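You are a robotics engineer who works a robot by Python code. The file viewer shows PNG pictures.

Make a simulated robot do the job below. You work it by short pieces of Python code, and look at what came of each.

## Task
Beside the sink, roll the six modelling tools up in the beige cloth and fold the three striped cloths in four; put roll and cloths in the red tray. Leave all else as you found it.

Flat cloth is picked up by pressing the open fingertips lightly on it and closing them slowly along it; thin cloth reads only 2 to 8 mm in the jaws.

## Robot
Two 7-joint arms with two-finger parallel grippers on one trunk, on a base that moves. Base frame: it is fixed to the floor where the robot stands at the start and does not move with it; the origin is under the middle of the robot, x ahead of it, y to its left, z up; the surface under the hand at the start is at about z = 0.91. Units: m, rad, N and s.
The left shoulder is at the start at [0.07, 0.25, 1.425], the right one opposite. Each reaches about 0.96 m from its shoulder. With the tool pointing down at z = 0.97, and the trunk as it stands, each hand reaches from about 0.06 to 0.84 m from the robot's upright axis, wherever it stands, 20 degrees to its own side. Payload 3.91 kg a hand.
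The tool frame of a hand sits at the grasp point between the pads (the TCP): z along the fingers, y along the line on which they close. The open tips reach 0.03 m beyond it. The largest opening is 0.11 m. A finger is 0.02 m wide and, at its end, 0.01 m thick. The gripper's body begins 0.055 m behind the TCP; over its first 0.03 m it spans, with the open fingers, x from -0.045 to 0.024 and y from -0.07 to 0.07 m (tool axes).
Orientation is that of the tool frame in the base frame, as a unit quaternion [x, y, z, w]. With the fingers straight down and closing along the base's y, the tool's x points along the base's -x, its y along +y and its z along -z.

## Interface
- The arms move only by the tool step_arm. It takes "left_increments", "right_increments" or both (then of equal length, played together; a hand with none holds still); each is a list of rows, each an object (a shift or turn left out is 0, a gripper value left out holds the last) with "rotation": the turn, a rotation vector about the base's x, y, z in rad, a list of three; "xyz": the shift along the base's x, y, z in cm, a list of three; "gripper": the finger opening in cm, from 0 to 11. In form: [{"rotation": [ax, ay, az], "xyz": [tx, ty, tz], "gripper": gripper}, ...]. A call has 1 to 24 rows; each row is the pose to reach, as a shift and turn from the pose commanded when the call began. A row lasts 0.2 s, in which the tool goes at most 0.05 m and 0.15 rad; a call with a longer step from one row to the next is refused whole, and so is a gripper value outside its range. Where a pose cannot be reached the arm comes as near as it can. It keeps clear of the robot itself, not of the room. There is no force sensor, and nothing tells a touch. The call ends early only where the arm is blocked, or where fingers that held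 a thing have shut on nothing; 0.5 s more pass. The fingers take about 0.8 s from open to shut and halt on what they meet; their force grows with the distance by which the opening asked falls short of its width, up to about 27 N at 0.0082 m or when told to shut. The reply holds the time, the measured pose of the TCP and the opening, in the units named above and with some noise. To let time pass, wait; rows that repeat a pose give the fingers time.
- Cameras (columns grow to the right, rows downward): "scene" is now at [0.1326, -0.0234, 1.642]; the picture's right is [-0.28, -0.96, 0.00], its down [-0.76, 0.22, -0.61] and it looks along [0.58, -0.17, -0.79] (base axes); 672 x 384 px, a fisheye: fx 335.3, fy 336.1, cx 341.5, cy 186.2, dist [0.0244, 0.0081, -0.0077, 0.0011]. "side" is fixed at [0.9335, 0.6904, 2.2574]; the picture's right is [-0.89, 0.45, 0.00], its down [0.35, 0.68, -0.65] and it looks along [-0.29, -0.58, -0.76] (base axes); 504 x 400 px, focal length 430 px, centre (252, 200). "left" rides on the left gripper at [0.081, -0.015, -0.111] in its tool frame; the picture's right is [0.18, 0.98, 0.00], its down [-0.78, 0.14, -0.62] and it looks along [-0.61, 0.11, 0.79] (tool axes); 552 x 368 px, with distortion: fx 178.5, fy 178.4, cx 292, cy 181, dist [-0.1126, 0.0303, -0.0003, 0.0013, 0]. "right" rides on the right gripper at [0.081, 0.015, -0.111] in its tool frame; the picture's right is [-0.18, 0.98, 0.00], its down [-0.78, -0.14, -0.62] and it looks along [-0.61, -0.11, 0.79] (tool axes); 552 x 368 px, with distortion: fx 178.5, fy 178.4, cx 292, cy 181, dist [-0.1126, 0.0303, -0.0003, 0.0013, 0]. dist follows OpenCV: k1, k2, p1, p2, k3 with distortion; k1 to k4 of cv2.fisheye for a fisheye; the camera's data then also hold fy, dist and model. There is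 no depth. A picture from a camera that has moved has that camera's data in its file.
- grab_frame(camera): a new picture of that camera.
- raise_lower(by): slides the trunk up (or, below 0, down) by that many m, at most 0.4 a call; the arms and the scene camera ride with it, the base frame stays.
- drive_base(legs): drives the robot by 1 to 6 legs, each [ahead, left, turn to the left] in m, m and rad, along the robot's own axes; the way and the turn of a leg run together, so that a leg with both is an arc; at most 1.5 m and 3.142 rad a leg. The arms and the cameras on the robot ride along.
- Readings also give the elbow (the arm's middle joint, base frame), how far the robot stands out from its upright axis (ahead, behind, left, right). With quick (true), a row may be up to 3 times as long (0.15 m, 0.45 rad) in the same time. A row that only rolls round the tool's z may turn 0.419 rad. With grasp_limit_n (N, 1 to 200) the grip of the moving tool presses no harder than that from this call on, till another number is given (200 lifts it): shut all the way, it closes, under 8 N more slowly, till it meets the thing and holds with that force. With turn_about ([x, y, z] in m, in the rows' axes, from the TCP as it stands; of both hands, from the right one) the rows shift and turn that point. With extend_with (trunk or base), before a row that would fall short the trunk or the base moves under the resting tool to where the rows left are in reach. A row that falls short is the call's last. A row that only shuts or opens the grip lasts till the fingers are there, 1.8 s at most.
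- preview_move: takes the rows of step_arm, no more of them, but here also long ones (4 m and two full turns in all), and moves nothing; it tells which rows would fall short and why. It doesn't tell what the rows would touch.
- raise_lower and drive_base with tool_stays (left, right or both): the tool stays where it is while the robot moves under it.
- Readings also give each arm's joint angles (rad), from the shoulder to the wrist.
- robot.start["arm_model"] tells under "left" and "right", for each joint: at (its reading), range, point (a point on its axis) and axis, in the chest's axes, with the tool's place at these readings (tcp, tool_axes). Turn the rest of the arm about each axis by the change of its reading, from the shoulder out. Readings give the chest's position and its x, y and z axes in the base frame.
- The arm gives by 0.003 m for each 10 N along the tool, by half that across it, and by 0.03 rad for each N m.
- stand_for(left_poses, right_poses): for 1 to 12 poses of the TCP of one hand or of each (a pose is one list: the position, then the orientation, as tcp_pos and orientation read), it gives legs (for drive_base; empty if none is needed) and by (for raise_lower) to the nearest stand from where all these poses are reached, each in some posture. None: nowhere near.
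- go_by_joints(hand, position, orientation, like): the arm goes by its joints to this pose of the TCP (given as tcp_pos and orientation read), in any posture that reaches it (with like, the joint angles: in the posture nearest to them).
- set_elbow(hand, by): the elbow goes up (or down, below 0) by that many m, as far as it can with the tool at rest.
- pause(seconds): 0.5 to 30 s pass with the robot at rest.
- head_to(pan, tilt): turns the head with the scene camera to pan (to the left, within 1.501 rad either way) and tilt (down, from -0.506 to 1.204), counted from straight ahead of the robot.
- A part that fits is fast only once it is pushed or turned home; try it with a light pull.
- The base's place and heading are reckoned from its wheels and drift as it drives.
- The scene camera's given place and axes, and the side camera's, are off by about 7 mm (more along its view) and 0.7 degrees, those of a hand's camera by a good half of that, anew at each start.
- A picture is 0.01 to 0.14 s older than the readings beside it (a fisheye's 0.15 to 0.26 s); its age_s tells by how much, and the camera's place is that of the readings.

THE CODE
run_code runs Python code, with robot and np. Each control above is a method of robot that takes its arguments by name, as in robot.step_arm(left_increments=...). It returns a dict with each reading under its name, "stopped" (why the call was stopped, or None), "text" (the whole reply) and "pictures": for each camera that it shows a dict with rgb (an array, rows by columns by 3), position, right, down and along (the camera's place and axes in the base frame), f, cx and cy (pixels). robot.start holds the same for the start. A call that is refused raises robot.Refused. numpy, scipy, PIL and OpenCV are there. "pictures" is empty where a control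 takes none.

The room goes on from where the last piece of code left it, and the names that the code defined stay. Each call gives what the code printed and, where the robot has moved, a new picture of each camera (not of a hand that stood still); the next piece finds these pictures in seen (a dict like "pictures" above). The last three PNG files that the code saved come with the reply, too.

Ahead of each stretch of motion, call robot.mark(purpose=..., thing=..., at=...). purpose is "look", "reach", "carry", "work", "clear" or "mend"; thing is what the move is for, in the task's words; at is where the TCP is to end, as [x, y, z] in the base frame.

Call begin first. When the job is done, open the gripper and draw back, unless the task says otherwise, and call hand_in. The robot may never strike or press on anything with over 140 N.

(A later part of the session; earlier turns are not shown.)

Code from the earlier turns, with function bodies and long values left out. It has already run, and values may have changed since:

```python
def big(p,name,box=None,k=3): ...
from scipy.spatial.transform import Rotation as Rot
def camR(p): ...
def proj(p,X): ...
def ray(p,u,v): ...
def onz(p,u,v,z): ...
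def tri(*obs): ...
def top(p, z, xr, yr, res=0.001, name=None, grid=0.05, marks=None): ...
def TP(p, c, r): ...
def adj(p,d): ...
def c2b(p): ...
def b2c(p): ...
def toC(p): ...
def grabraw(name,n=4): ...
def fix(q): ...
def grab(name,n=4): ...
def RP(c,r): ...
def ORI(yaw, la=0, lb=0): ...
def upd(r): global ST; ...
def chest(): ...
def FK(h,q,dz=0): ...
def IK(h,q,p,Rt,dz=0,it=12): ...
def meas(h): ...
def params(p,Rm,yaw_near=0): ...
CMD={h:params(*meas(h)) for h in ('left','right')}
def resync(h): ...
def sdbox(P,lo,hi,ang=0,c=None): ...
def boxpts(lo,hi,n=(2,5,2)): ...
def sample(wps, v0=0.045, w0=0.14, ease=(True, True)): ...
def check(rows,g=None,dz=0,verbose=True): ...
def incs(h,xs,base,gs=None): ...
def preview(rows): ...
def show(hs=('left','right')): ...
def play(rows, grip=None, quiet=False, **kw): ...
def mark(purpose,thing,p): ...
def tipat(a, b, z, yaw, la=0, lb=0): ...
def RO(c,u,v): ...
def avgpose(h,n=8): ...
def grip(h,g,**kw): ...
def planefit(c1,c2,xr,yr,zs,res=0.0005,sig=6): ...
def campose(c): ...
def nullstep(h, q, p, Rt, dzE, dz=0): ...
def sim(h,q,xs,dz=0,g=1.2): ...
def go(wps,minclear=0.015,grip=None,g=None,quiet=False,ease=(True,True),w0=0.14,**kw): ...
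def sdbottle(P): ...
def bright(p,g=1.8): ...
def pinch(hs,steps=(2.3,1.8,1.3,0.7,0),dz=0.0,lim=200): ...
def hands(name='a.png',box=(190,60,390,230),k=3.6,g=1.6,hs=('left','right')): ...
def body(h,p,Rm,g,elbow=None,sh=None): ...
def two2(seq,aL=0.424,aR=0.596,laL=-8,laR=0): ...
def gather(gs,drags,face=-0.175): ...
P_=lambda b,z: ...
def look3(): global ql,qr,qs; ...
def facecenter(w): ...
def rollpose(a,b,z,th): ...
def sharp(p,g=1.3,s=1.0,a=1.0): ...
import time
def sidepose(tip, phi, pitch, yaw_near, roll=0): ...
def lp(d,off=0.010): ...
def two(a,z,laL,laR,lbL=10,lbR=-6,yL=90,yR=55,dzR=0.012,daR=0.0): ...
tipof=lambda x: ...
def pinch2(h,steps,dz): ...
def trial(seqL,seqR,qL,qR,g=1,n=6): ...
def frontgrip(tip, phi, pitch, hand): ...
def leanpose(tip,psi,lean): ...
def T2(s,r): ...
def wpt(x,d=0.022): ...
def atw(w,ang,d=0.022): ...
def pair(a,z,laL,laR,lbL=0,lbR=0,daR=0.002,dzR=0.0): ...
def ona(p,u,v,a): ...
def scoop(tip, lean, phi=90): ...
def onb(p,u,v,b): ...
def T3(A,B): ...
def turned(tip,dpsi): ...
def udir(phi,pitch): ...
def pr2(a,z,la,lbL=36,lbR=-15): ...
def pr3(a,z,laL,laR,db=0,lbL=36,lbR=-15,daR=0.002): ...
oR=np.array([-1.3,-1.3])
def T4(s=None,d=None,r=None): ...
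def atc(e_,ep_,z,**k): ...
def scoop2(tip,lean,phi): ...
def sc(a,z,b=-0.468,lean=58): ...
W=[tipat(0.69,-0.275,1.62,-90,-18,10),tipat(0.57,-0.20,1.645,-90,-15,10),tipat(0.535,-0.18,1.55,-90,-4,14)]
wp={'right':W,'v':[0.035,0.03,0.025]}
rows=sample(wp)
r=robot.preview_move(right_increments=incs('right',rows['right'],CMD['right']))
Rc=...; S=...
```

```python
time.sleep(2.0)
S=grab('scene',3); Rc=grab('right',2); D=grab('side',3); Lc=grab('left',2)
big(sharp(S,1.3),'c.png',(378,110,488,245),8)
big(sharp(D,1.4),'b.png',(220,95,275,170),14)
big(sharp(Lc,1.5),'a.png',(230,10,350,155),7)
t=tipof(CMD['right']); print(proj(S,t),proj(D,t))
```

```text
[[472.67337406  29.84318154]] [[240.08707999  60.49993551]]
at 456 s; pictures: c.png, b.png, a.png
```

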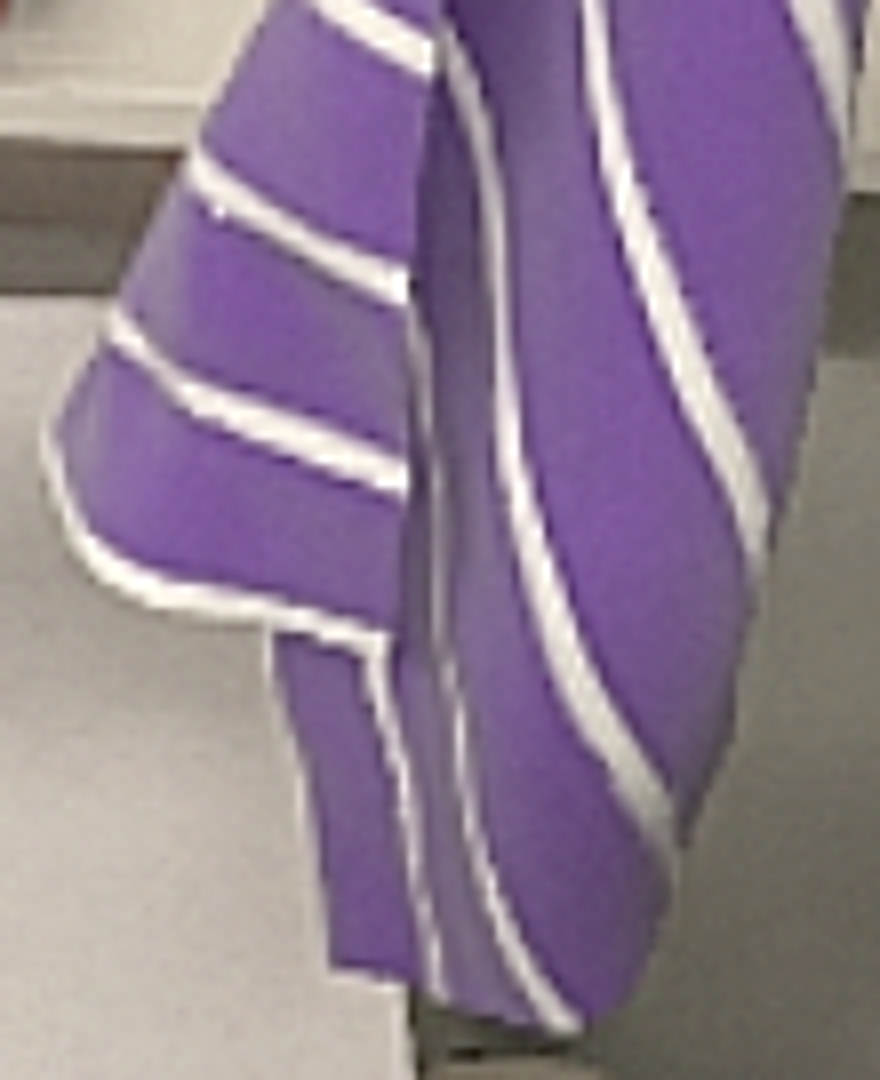

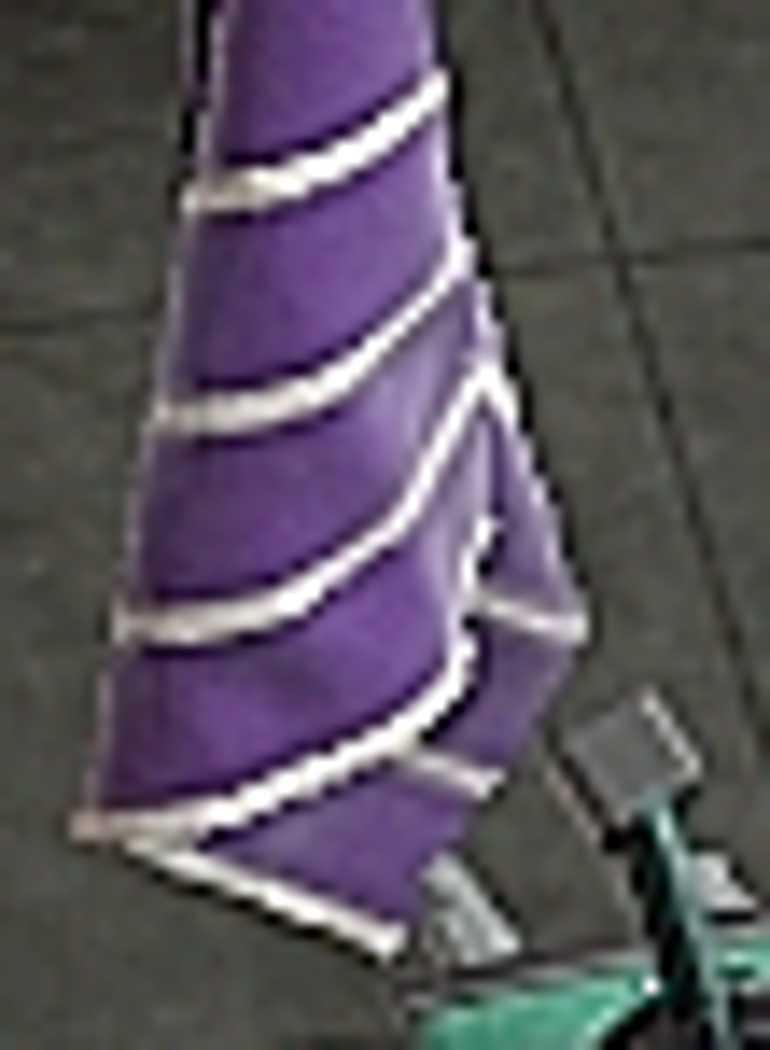

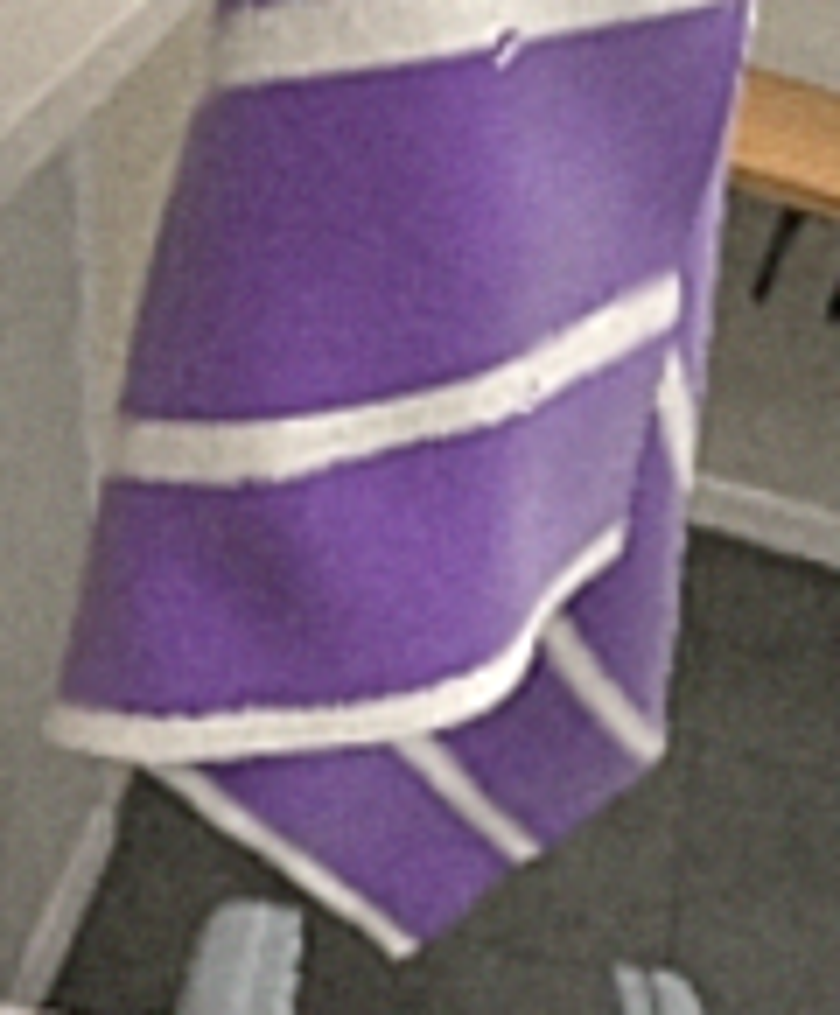

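```python
oS=np.array([2.0,4.0]); oD=np.array([2.5,1.0]); oL=np.array([1.2,0])
def T5(s=None,d=None,l=None,r=None):
    L=[]
    if s is not None: L.append((S,*(np.array(s)-oS)))
    if d is not None: L.append((D,*(np.array(d)-oD)))
    if l is not None: L.append((Lc,*(np.array(l)-oL)))
    if r is not None: L.append((Rc,*(np.array(r)-oR)))
    return tri(*L)
s_=lambda u,v:(378+u/8,110+v/8); d_=lambda u,v:(220+u/14,95+v/14); l_=lambda u,v:(230+u/7,10+v/7)
print('corner',T5(s_(388,655),d_(490,530),l_(622,545)))
print('stripe5 end',T5(s_(408,480),d_(490,365),l_(678,300)))
print('W mid',T5(s_(150,600),d_(420,730),l_(440,720)))
print('W left fold',T5(s_(45,430),d_(80,820),l_(50,725)))
print('bottom corner',T5(s_(325,970),d_(398,945),l_(405,952)))
print('stripe5 bottom',T5(s_(440,1000),d_(492,785),l_(530,855)))
print('stripe4 bottom',T5(s_(572,1028),d_(582,625),l_(657,752)))
print('stripe3 bulge',T5(s_(660,830),d_(510,420),l_(690,480)))
# where does the ray through the corner meet body stripes?
for v in (500,650,800):
    print(v,[ona(S,*(np.array(s_(445,v))-oS),a).round(3) for a in (0.50,0.52,0.54)])
```

```text
corner (array([ 0.4974, -0.1638,  1.2826]), [0.0006, 0.0028, 0.0032])
stripe5 end (array([ 0.5   , -0.1585,  1.3348]), [0.0015, 0.004, 0.0035])
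W mid (array([ 0.5237, -0.1171,  1.2648]), [0.0009, 0.0017, 0.0025])
W left fold (array([ 0.6005, -0.1072,  1.2466]), [0.0108, 0.012, 0.0026])
bottom corner (array([ 0.5193, -0.1844,  1.1208]), [0.001, 0.0037, 0.0029])
stripe5 bottom (array([ 0.49  , -0.2042,  1.1556]), [0.0009, 0.0038, 0.0029])
stripe4 bottom (array([ 0.4625, -0.225 ,  1.1892]), [0.0005, 0.0037, 0.0034])
stripe3 bulge (array([ 0.4781, -0.2308,  1.2592]), [0.0065, 0.0047, 0.0042])
500 [array([ 0.5  , -0.166,  1.33 ]), array([ 0.52 , -0.174,  1.307]), array([ 0.54 , -0.181,  1.284])]
650 [array([ 0.5  , -0.176,  1.282]), array([ 0.52 , -0.185,  1.257]), array([ 0.54 , -0.193,  1.231])]
800 [array([ 0.5  , -0.189,  1.227]), array([ 0.52 , -0.198,  1.198]), array([ 0.54 , -0.208,  1.169])]
at 456 s; pictures: none, as the robot has not moved
```

```python
t0=tipof(CMD['right']); R0r=ORI(*CMD['right'][3:]); Cn=np.array([0.4974,-0.1638,1.2826])
def turned(tip,dpsi,yn):
    Rn=Rot.from_euler('z',dpsi,degrees=True).as_matrix()@R0r
    return params(np.array(tip)-0.03*Rn[:,2],Rn,yn)
dpsi=-120; tipR=np.array([0.50,-0.175,1.55])
WR=[turned(t0+(tipR-t0)*f,dpsi*f,-90+dpsi*f) for f in (0.25,0.5,0.75,1)]
Cp=tipR+Rot.from_euler('z',dpsi,degrees=True).as_matrix()@(Cn-t0); print(Cp.round(3),WR[-1].round(2))
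PL0=sidepose(Cp+np.array([0,0,0.01])-0.075*udir(-84,13),-84,13,100)
WL=[CMD['left']+(PL0-CMD['left'])*f for f in (0.05,0.2,0.6,1)]
wp={'left':WL,'right':WR,'v':[0.025]*4}
rows=sample(wp,w0=0.11); check(rows,g=3.6); r=robot.preview_move(**{h+'_increments':incs(h,rows[h],CMD[h]) for h in ('left','right')}); print(r['text'][:200])
if 'every row' in r['text']:
    mark('reach','purple striped cloth',sidepose(Cp+0.022*udir(-84,13),-84,13,100))
    go(wp,w0=0.11)
    time.sleep(2.2)
    S=grab('scene',2); Rc=grab('right',2); D=grab('side',2); Lc=grab('left',2)
    hands('a.png',box=(170,0,410,220),k=3.2,g=1.6)
    big(sharp(S,1.4),'c.png',(340,20,540,260),4.5)
    big(sharp(D,1.4),'b.png',(190,40,320,200),7)
```

```text
[ 0.533 -0.151  1.283] [ 5.100e-01 -1.800e-01  1.580e+00 -2.100e+02  1.412e+01 -3.540e+00]
left rows 21 ik err 0.0001 lim 0.38 q [ 1.24  0.76 -1.57  2.05 -1.01  0.21 -0.91] elbow [0.385 0.484 1.4  ]
right rows 21 ik err 0.0002 lim 0.24 q [ 2.59  0.51 -2.26  1.73 -0.51  1.55  1.36] elbow [ 0.302 -0.458  1.798]
{}
every row is in reach
left rows 21 ik err 0.0001 lim 0.38 q [ 1.24  0.76 -1.57  2.05 -1.01  0.21 -0.91] elbow [0.385 0.484 1.4  ]
right rows 21 ik err 0.0002 lim 0.24 q [ 2.59  0.51 -2.26  1.73 -0.51  1.55  1.36] elbow [ 0.302 -0.458  1.798]
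{}
left at [ 0.5218 -0.0483  1.3166] [96.1 -8.  76.5] err mm [-0.4  0.5  0.4] w 0.0362 elbow [0.384 0.486 1.404] q [ 1.25  0.77 -1.59  2.07 -1.02  0.2  -0.89]
right at [ 0.5052 -0.1782  1.5802] [-210.1   14.3   -3.4] err mm [-2.1 -1.3  1.2] w 0.0019 elbow [ 0.307 -0.472  1.785] q [ 2.55  0.55 -2.18  1.75 -0.55  1.59  1.43]
t 461.0 chest z 1.4996
at 464 s; pictures: scene, right, left, side, a.png, c.png, b.png
```

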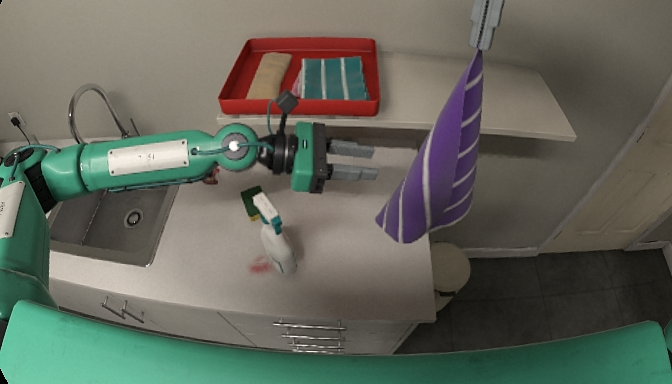

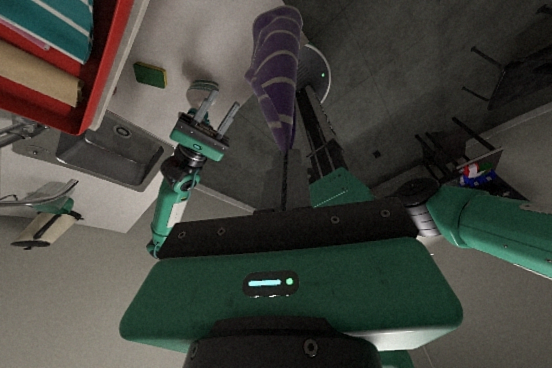

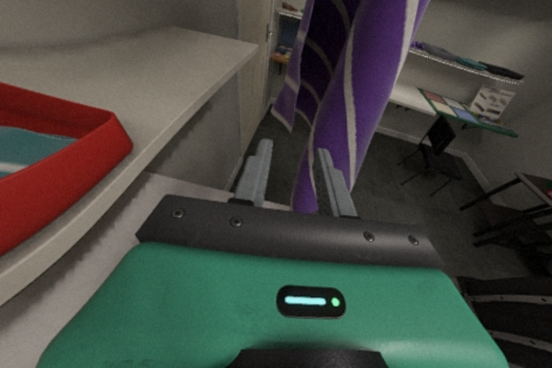

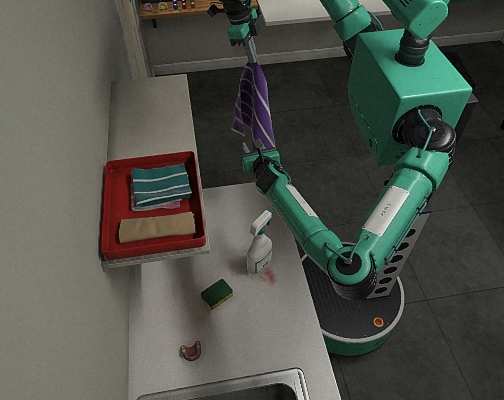

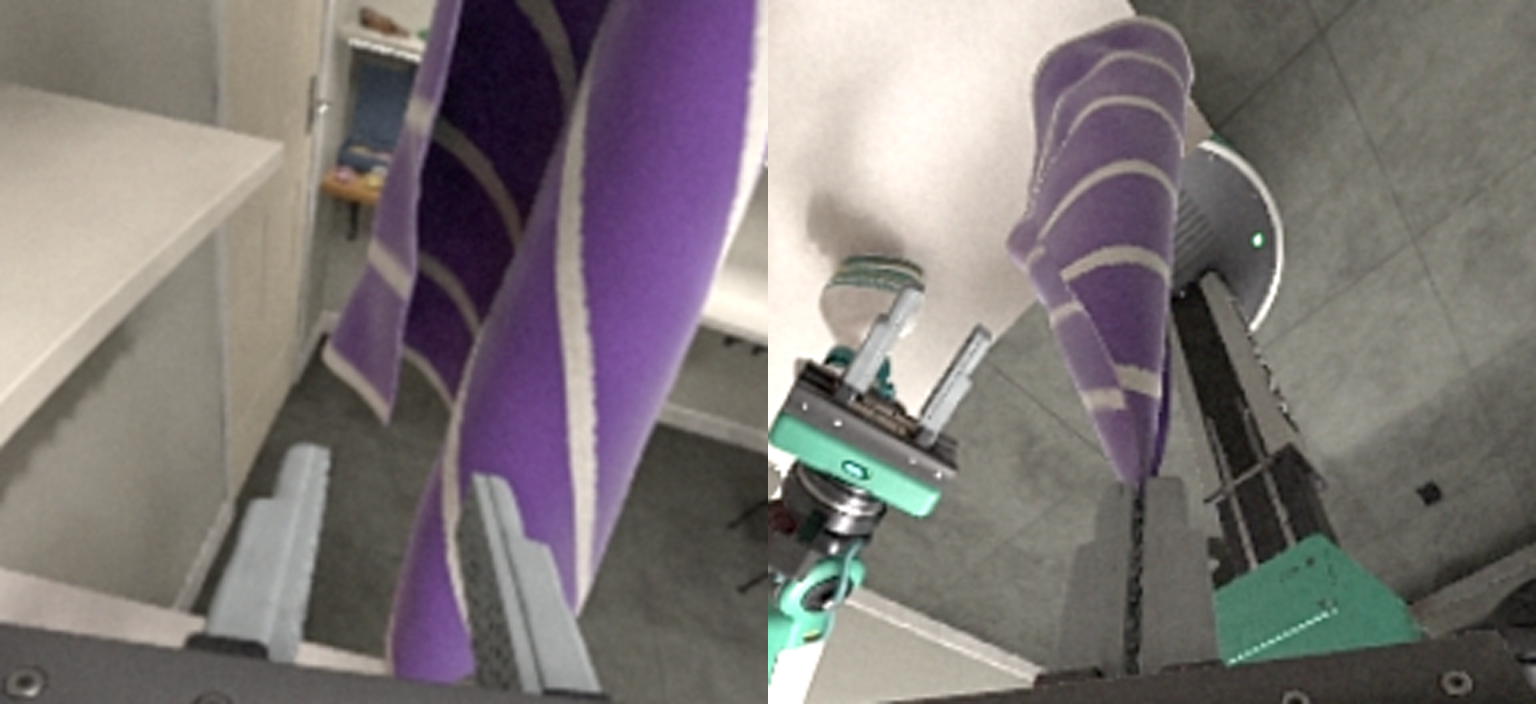

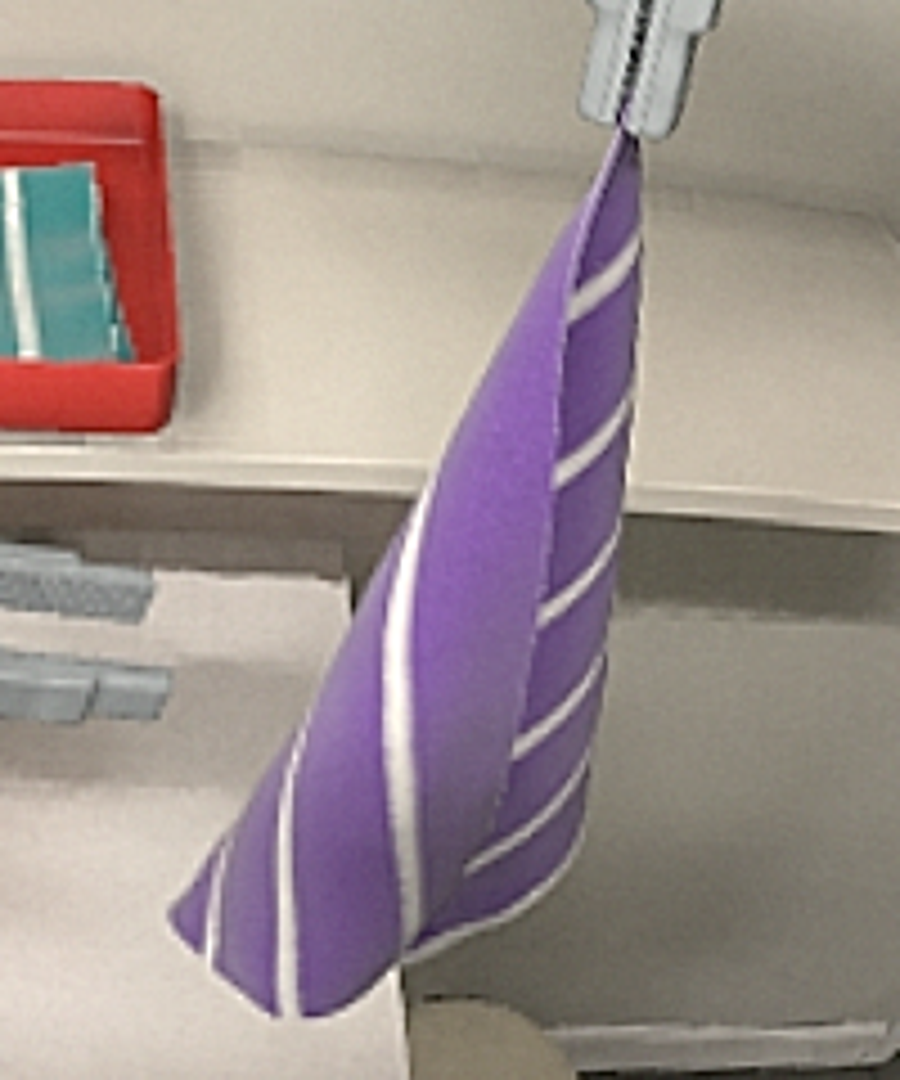

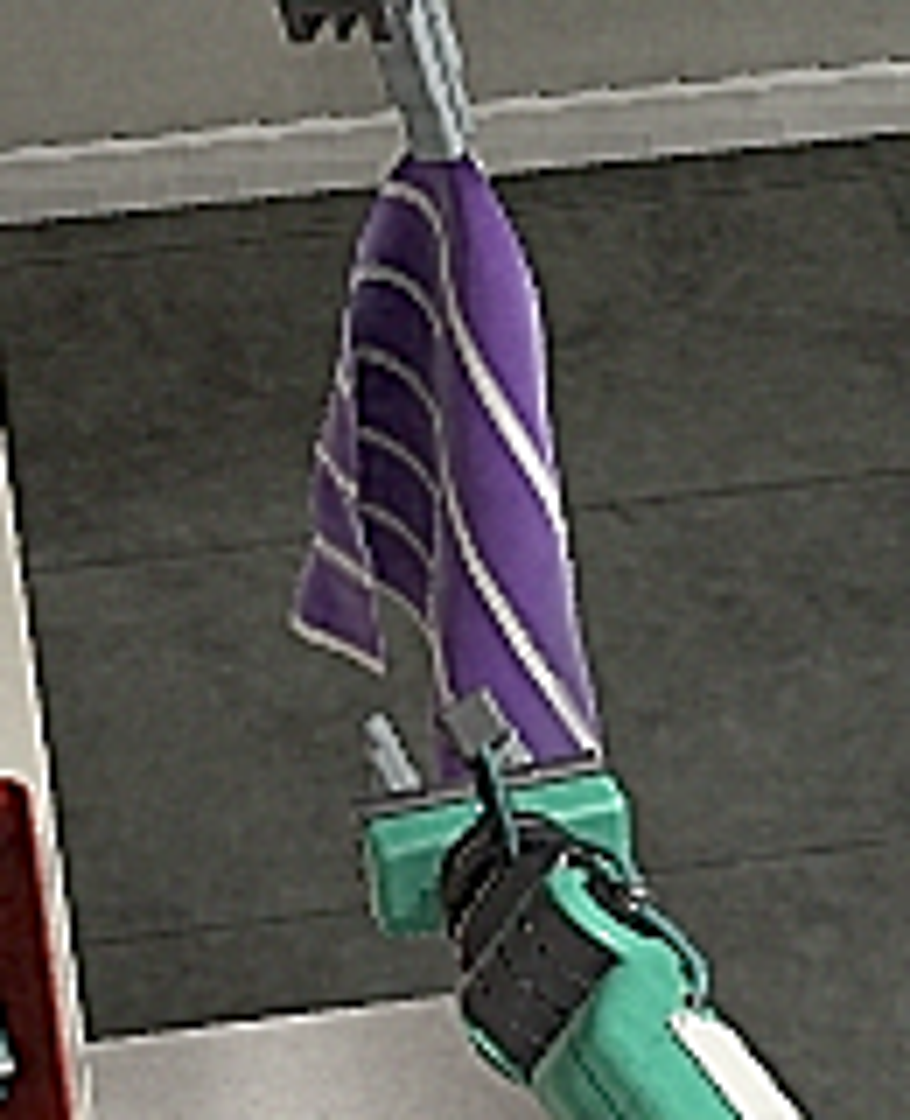

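```python
time.sleep(2.0)
S=grab('scene',2); Rc=grab('right',4); D=grab('side',3); Lc=grab('left',3)
big(sharp(Rc,2.0),'c.png',(225,0,315,120),9)
big(sharp(D,1.4),'b.png',(220,95,275,170),14)
big(sharp(Lc,1.5),'a.png',(240,40,360,175),8)
for z in (1.279,1.283,1.287):
    X=onz(Lc,291.3-1.2,131.9,z); print(X.round(4),proj(D,X),proj(Rc,X))
xm,Rm=meas('left'); tm=xm+0.03*Rm[:,2]
print(proj(D,tm-Rm[:,1]*0.023+0.009*Rm[:,0]),proj(Rc,tm-Rm[:,1]*0.023+0.009*Rm[:,0]),proj(Rc,tm+Rm[:,1]*0.023+0.009*Rm[:,0]))
```

```text
[ 0.5334 -0.1497  1.279 ] [[243.48116282 136.9795741 ]] [[253.94196811  58.26215271]]
[ 0.5333 -0.1441  1.283 ] [[243.78907323 137.18096719]] [[251.93043818  61.11360161]]
[ 0.5331 -0.1386  1.287 ] [[244.09980121 137.38420316]] [[249.91572791  63.97966561]]
[[242.5407099  143.35380624]] [[221.15670098  87.44950012]] [[241.80841395 102.03148868]]
at 464 s; pictures: c.png, b.png, a.png
```

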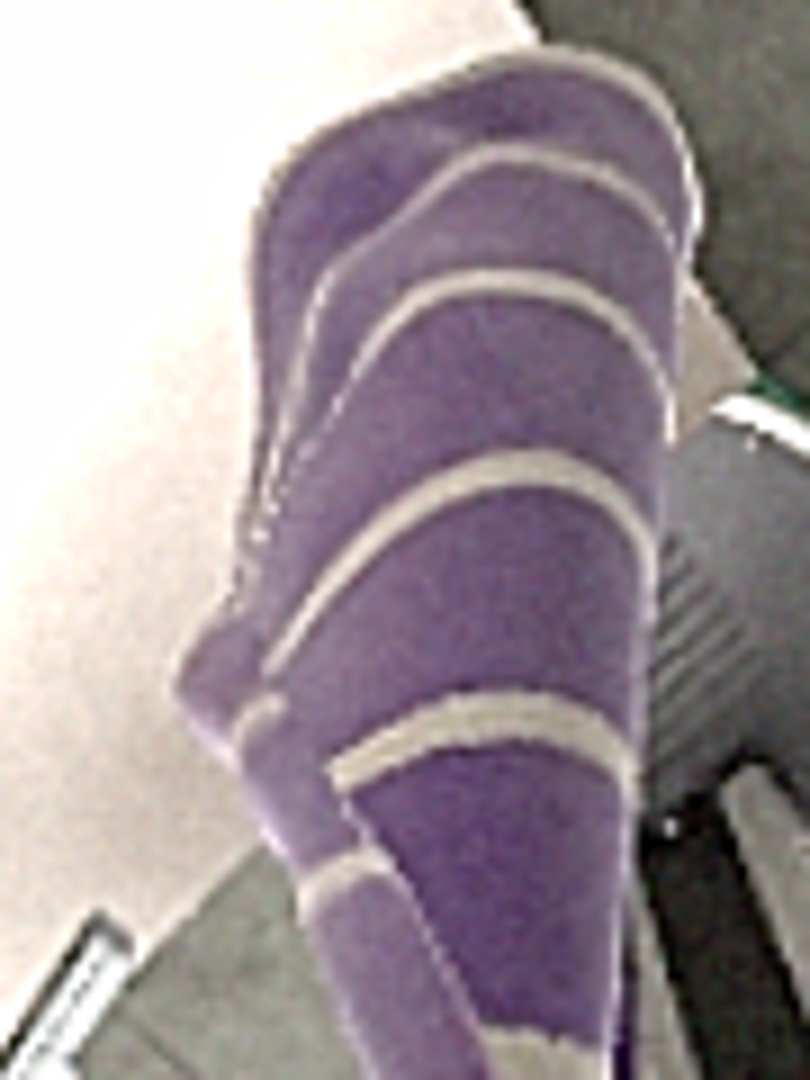

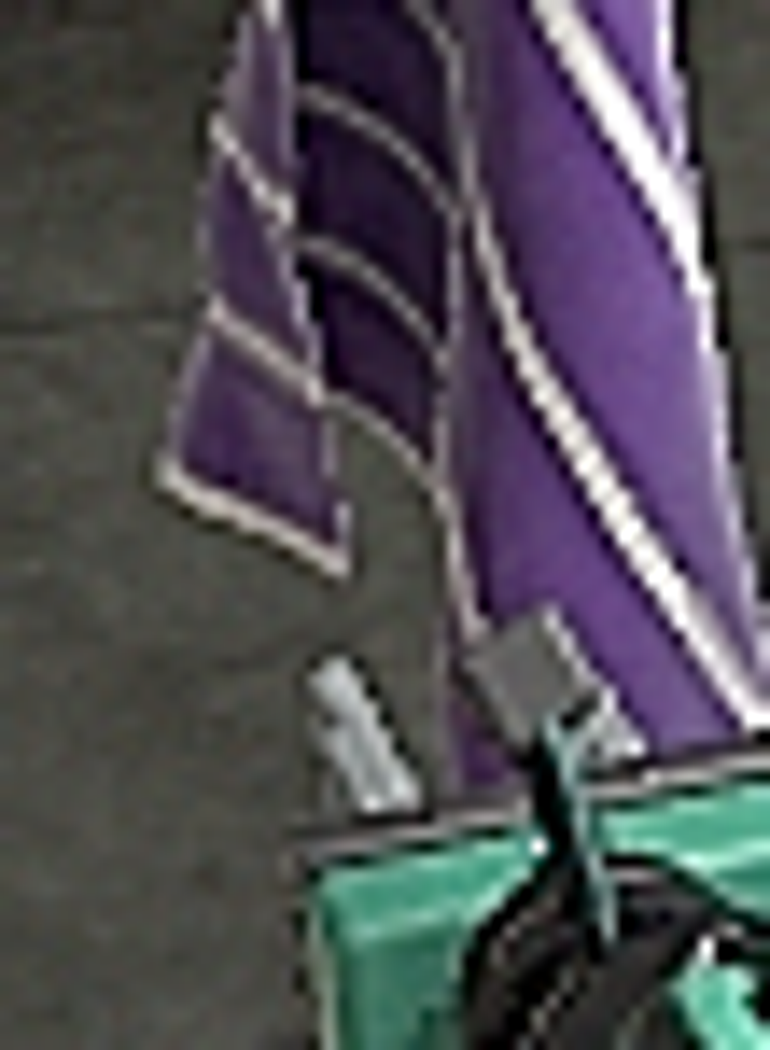

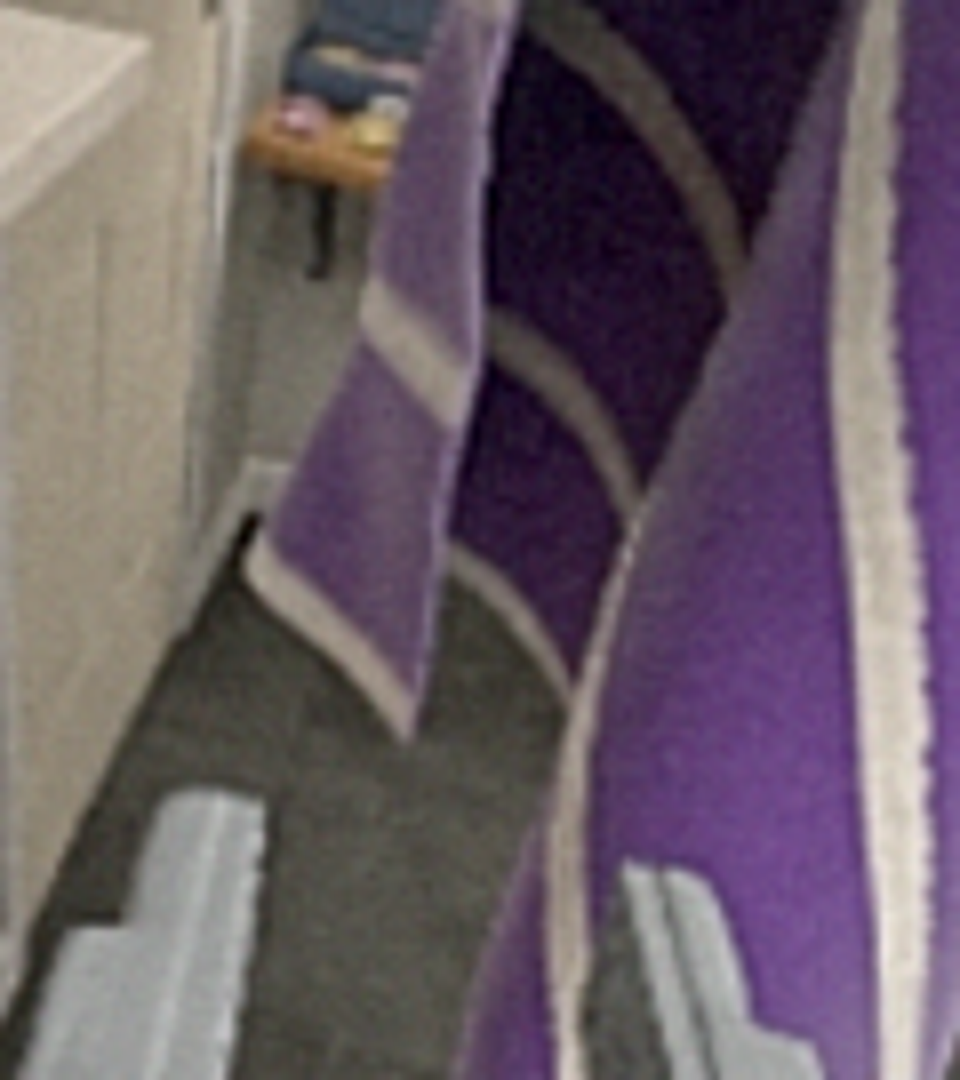

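```python
LcA=Lc
Cc=np.array([0.5335,-0.147,1.281]); phiL,pL=-89,13
u=udir(phiL,pL); w=np.array([0,-np.sin(np.radians(pL)),np.cos(np.radians(pL))])
G=Cc+0.021*u+0.012*w+np.array([0.004,0,0])
P=sidepose(G-0.033*u-np.array([0.002,0,0]),phiL,pL,100)
go({'left':[P],'v':[0.02]},grip={'left':{0:3.0}})
Rc=grab('right',3); D=grab('side',3); Lc=grab('left',3); S=grab('scene',2)
big(sharp(Rc,2.0),'c.png',(205,20,305,130),9)
big(sharp(S,1.4),'b.png',(360,110,480,250),8)
big(sharp(Lc,1.5),'a.png',(240,60,360,195),8)
```

```text
left rows 5 ik err 0.0001 lim 0.48 q [ 1.19  0.59 -1.52  1.9  -0.99  0.3  -0.97] elbow [0.418 0.428 1.372]
{}
left at [ 0.5348 -0.1081  1.3026] [91.1 -1.5 76.9] err mm [0.  0.6 0.5] w 0.0302 elbow [0.417 0.431 1.376] q [ 1.2   0.6  -1.53  1.92 -1.01  0.28 -0.95]
t 466.0 chest z 1.4998
at 467 s; pictures: scene, left, side, c.png, b.png, a.png
```

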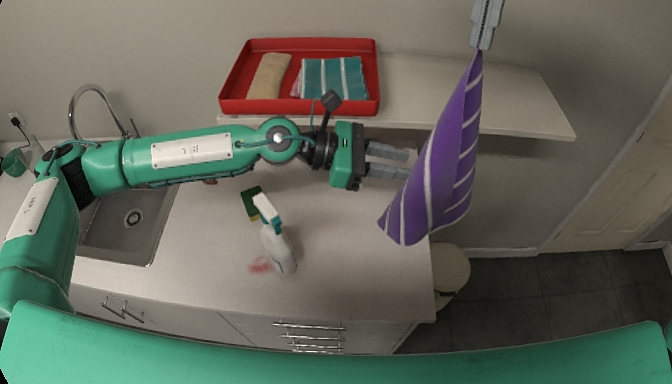

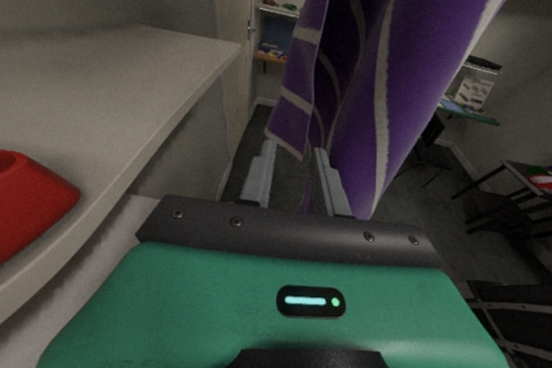

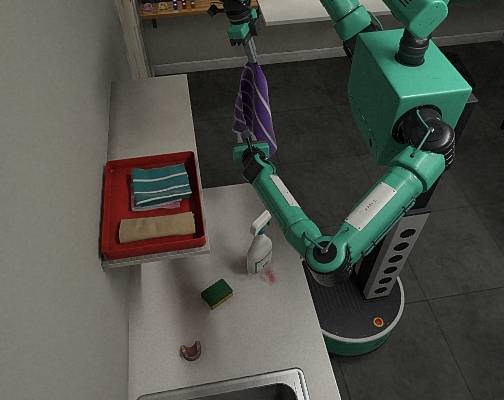

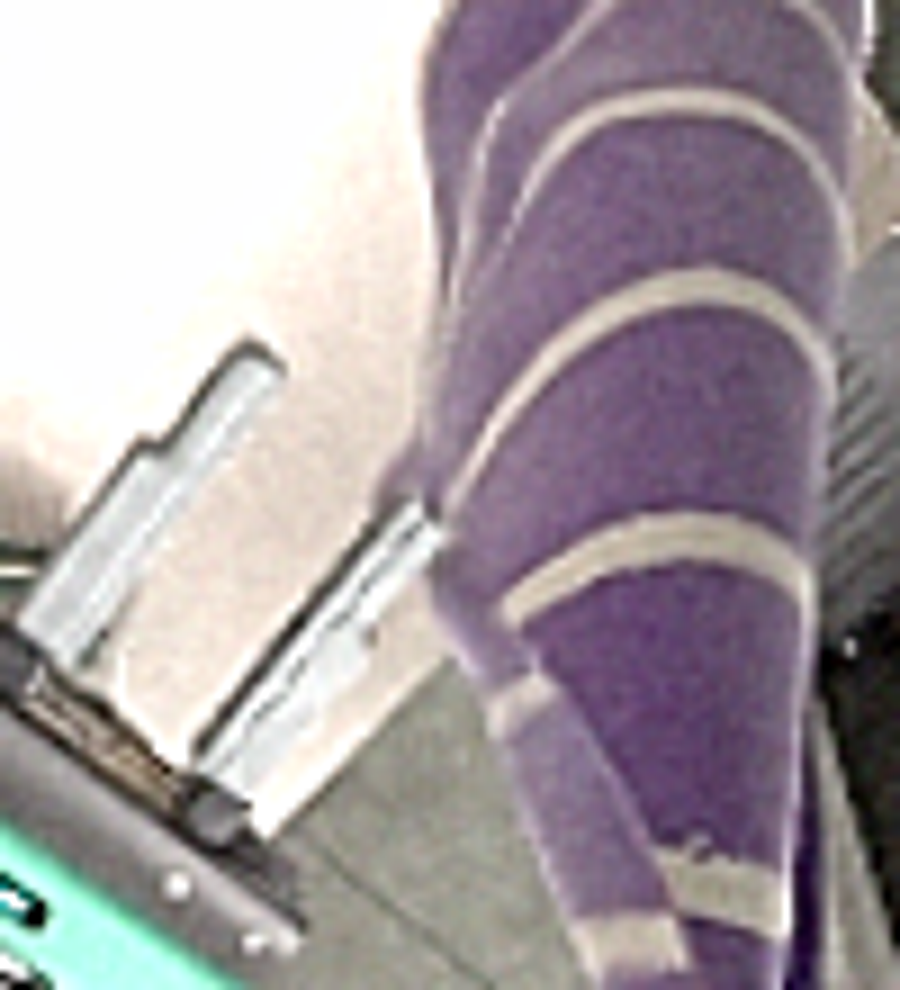

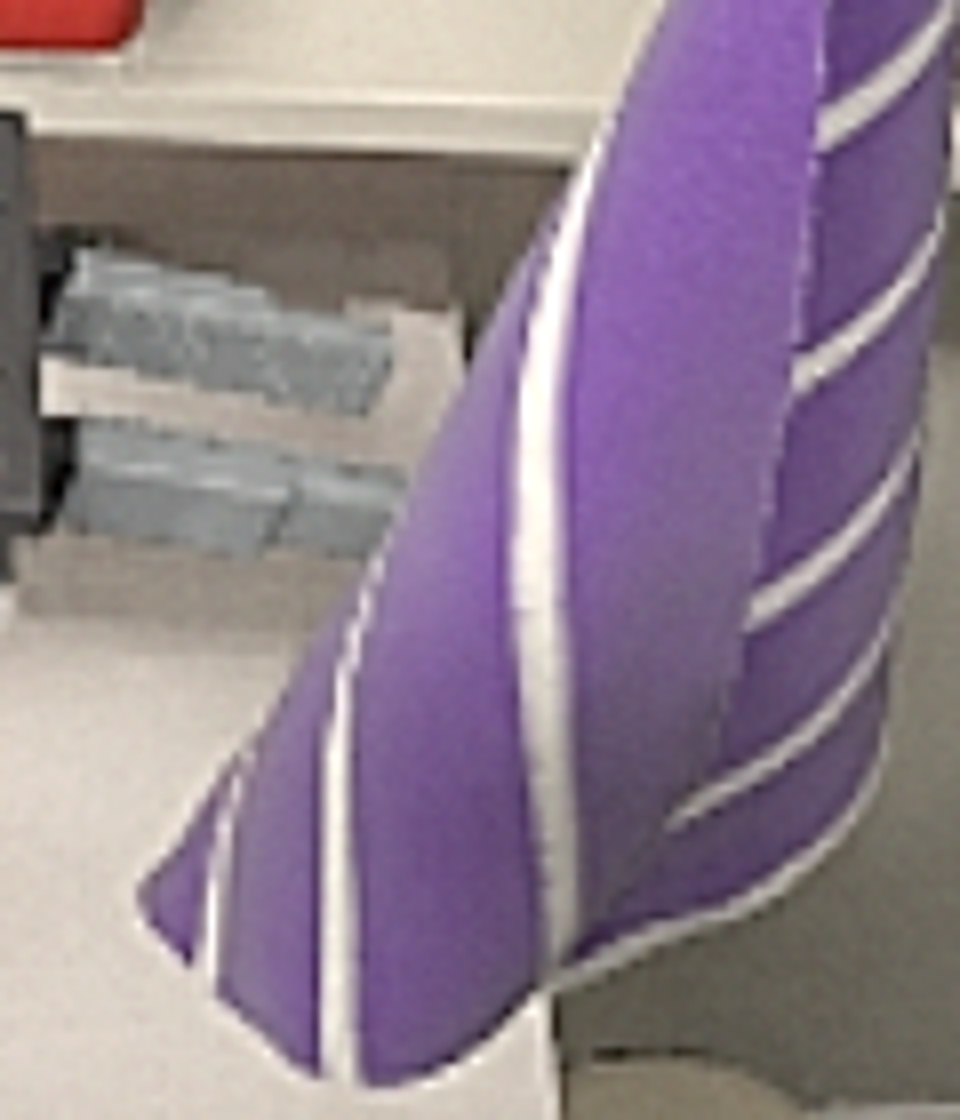

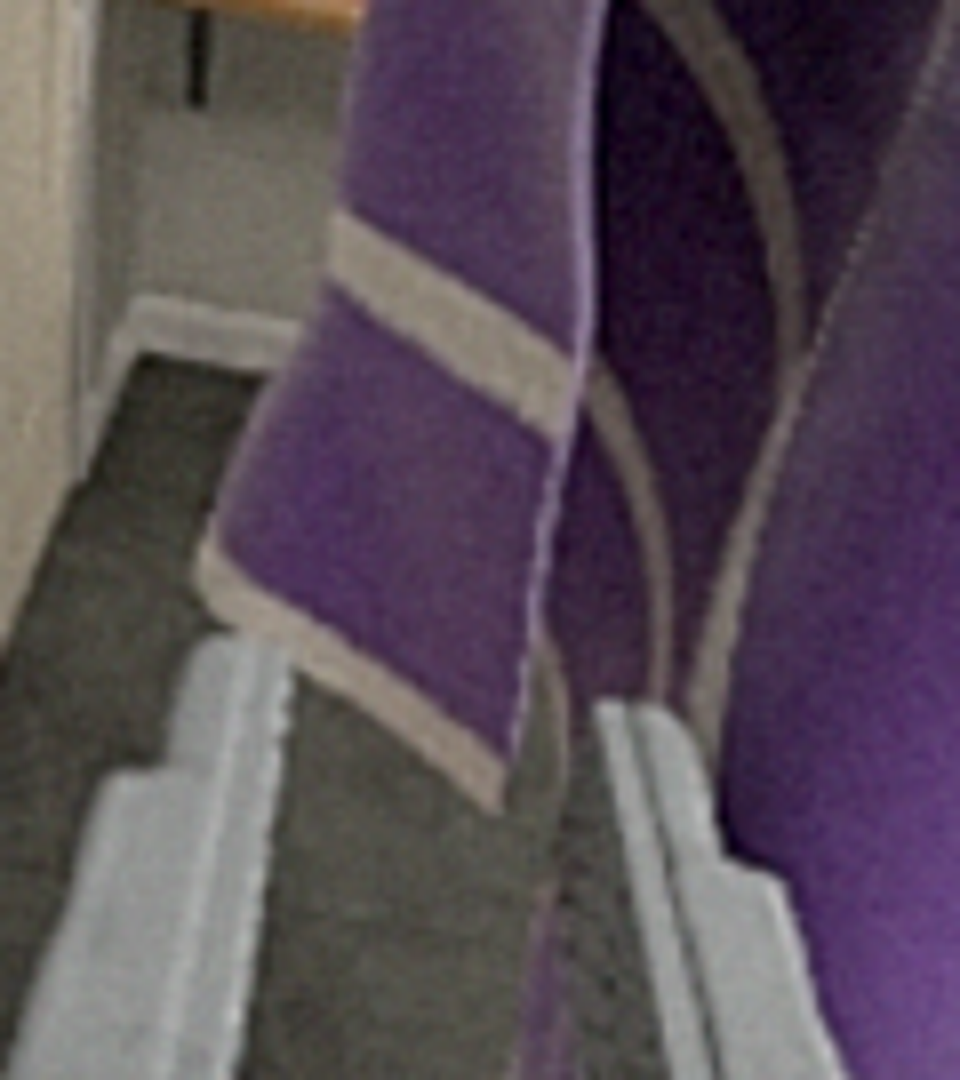

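```python
xm,Rm=meas('left'); tm=xm+0.03*Rm[:,2]
X,e=tri((LcA,291.25-1.2,133.1),(Lc,302.5-1.2,161.9)); print(X,e,(Rm.T@(X-tm)).round(4))
X2,e=tri((LcA,240+463/8-1.2,40+402/8),(Lc,240+572/8-1.2,60+400/8)); print(X2,e,(Rm.T@(X2-tm)).round(4),np.linalg.norm(X2-X))
for z in (1.277,1.281,1.285):
    X=onz(Lc,302.5-1.2,161.9,z); X2=onz(Lc,240+572/8-1.2,60+400/8,z+0.052); print(z,(Rm.T@(X-tm)).round(4),(Rm.T@(X2-tm)).round(4),proj(Rc,X))
print(proj(Rc,tm-Rm[:,1]*0.02+0.009*Rm[:,0]),proj(Rc,tm+Rm[:,1]*0.02+0.009*Rm[:,0]))
```

```text
[ 0.5304 -0.1195  1.3016] [0.0026, 0.0026] [ 0.0016  0.0046 -0.0188]
[ 0.5339 -0.1173  1.3488] [0.0013, 0.0013] [ 0.0471  0.0011 -0.0315] 0.047380692270164136
1.277 [-0.0161  0.0119  0.0138] [0.0367 0.008  0.0115] [[256.79931751  62.9872739 ]]
1.281 [-0.0132  0.0111  0.0089] [0.0389 0.0068 0.0033] [[254.99612589  64.85824961]]
1.285 [-0.0102  0.0102  0.0041] [ 0.0411  0.0056 -0.0049] [[253.17799263  66.75036497]]
[[239.83611012  57.23979594]] [[256.80535681  73.93454355]]
at 467 s; pictures: none, as the robot has not moved
```

```python
Rl=ORI(*CMD['left'][3:])
P1=CMD['left'].copy(); P1[:3]+=Rl@np.array([-0.001,0.002,0.015])
P=CMD['left'].copy(); P[:3]+=Rl@np.array([-0.002,0.0,0.033])
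go({'left':[P1,P],'v':[0.012,0.012]})
Rc=grab('right',3); Lc=grab('left',3); S=grab('scene',2)
big(sharp(Rc,2.0),'c.png',(205,20,305,130),9)
big(sharp(S,1.4),'b.png',(360,110,480,250),8)
big(sharp(Lc,1.7),'a.png',(240,80,360,215),8)
```

```text
left rows 4 ik err 0.0002 lim 0.61 q [ 1.2   0.51 -1.57  1.86 -1.03  0.25 -0.93] elbow [0.434 0.4   1.37 ]
{}
left at [ 0.5349 -0.1402  1.2931] [91.2 -1.6 77. ] err mm [-0.5  0.3  0.3] w 0.0302 elbow [0.434 0.403 1.375] q [ 1.22  0.52 -1.58  1.88 -1.04  0.23 -0.91]
t 467.8 chest z 1.4998
at 469 s; pictures: scene, left, side, c.png, b.png, a.png
```

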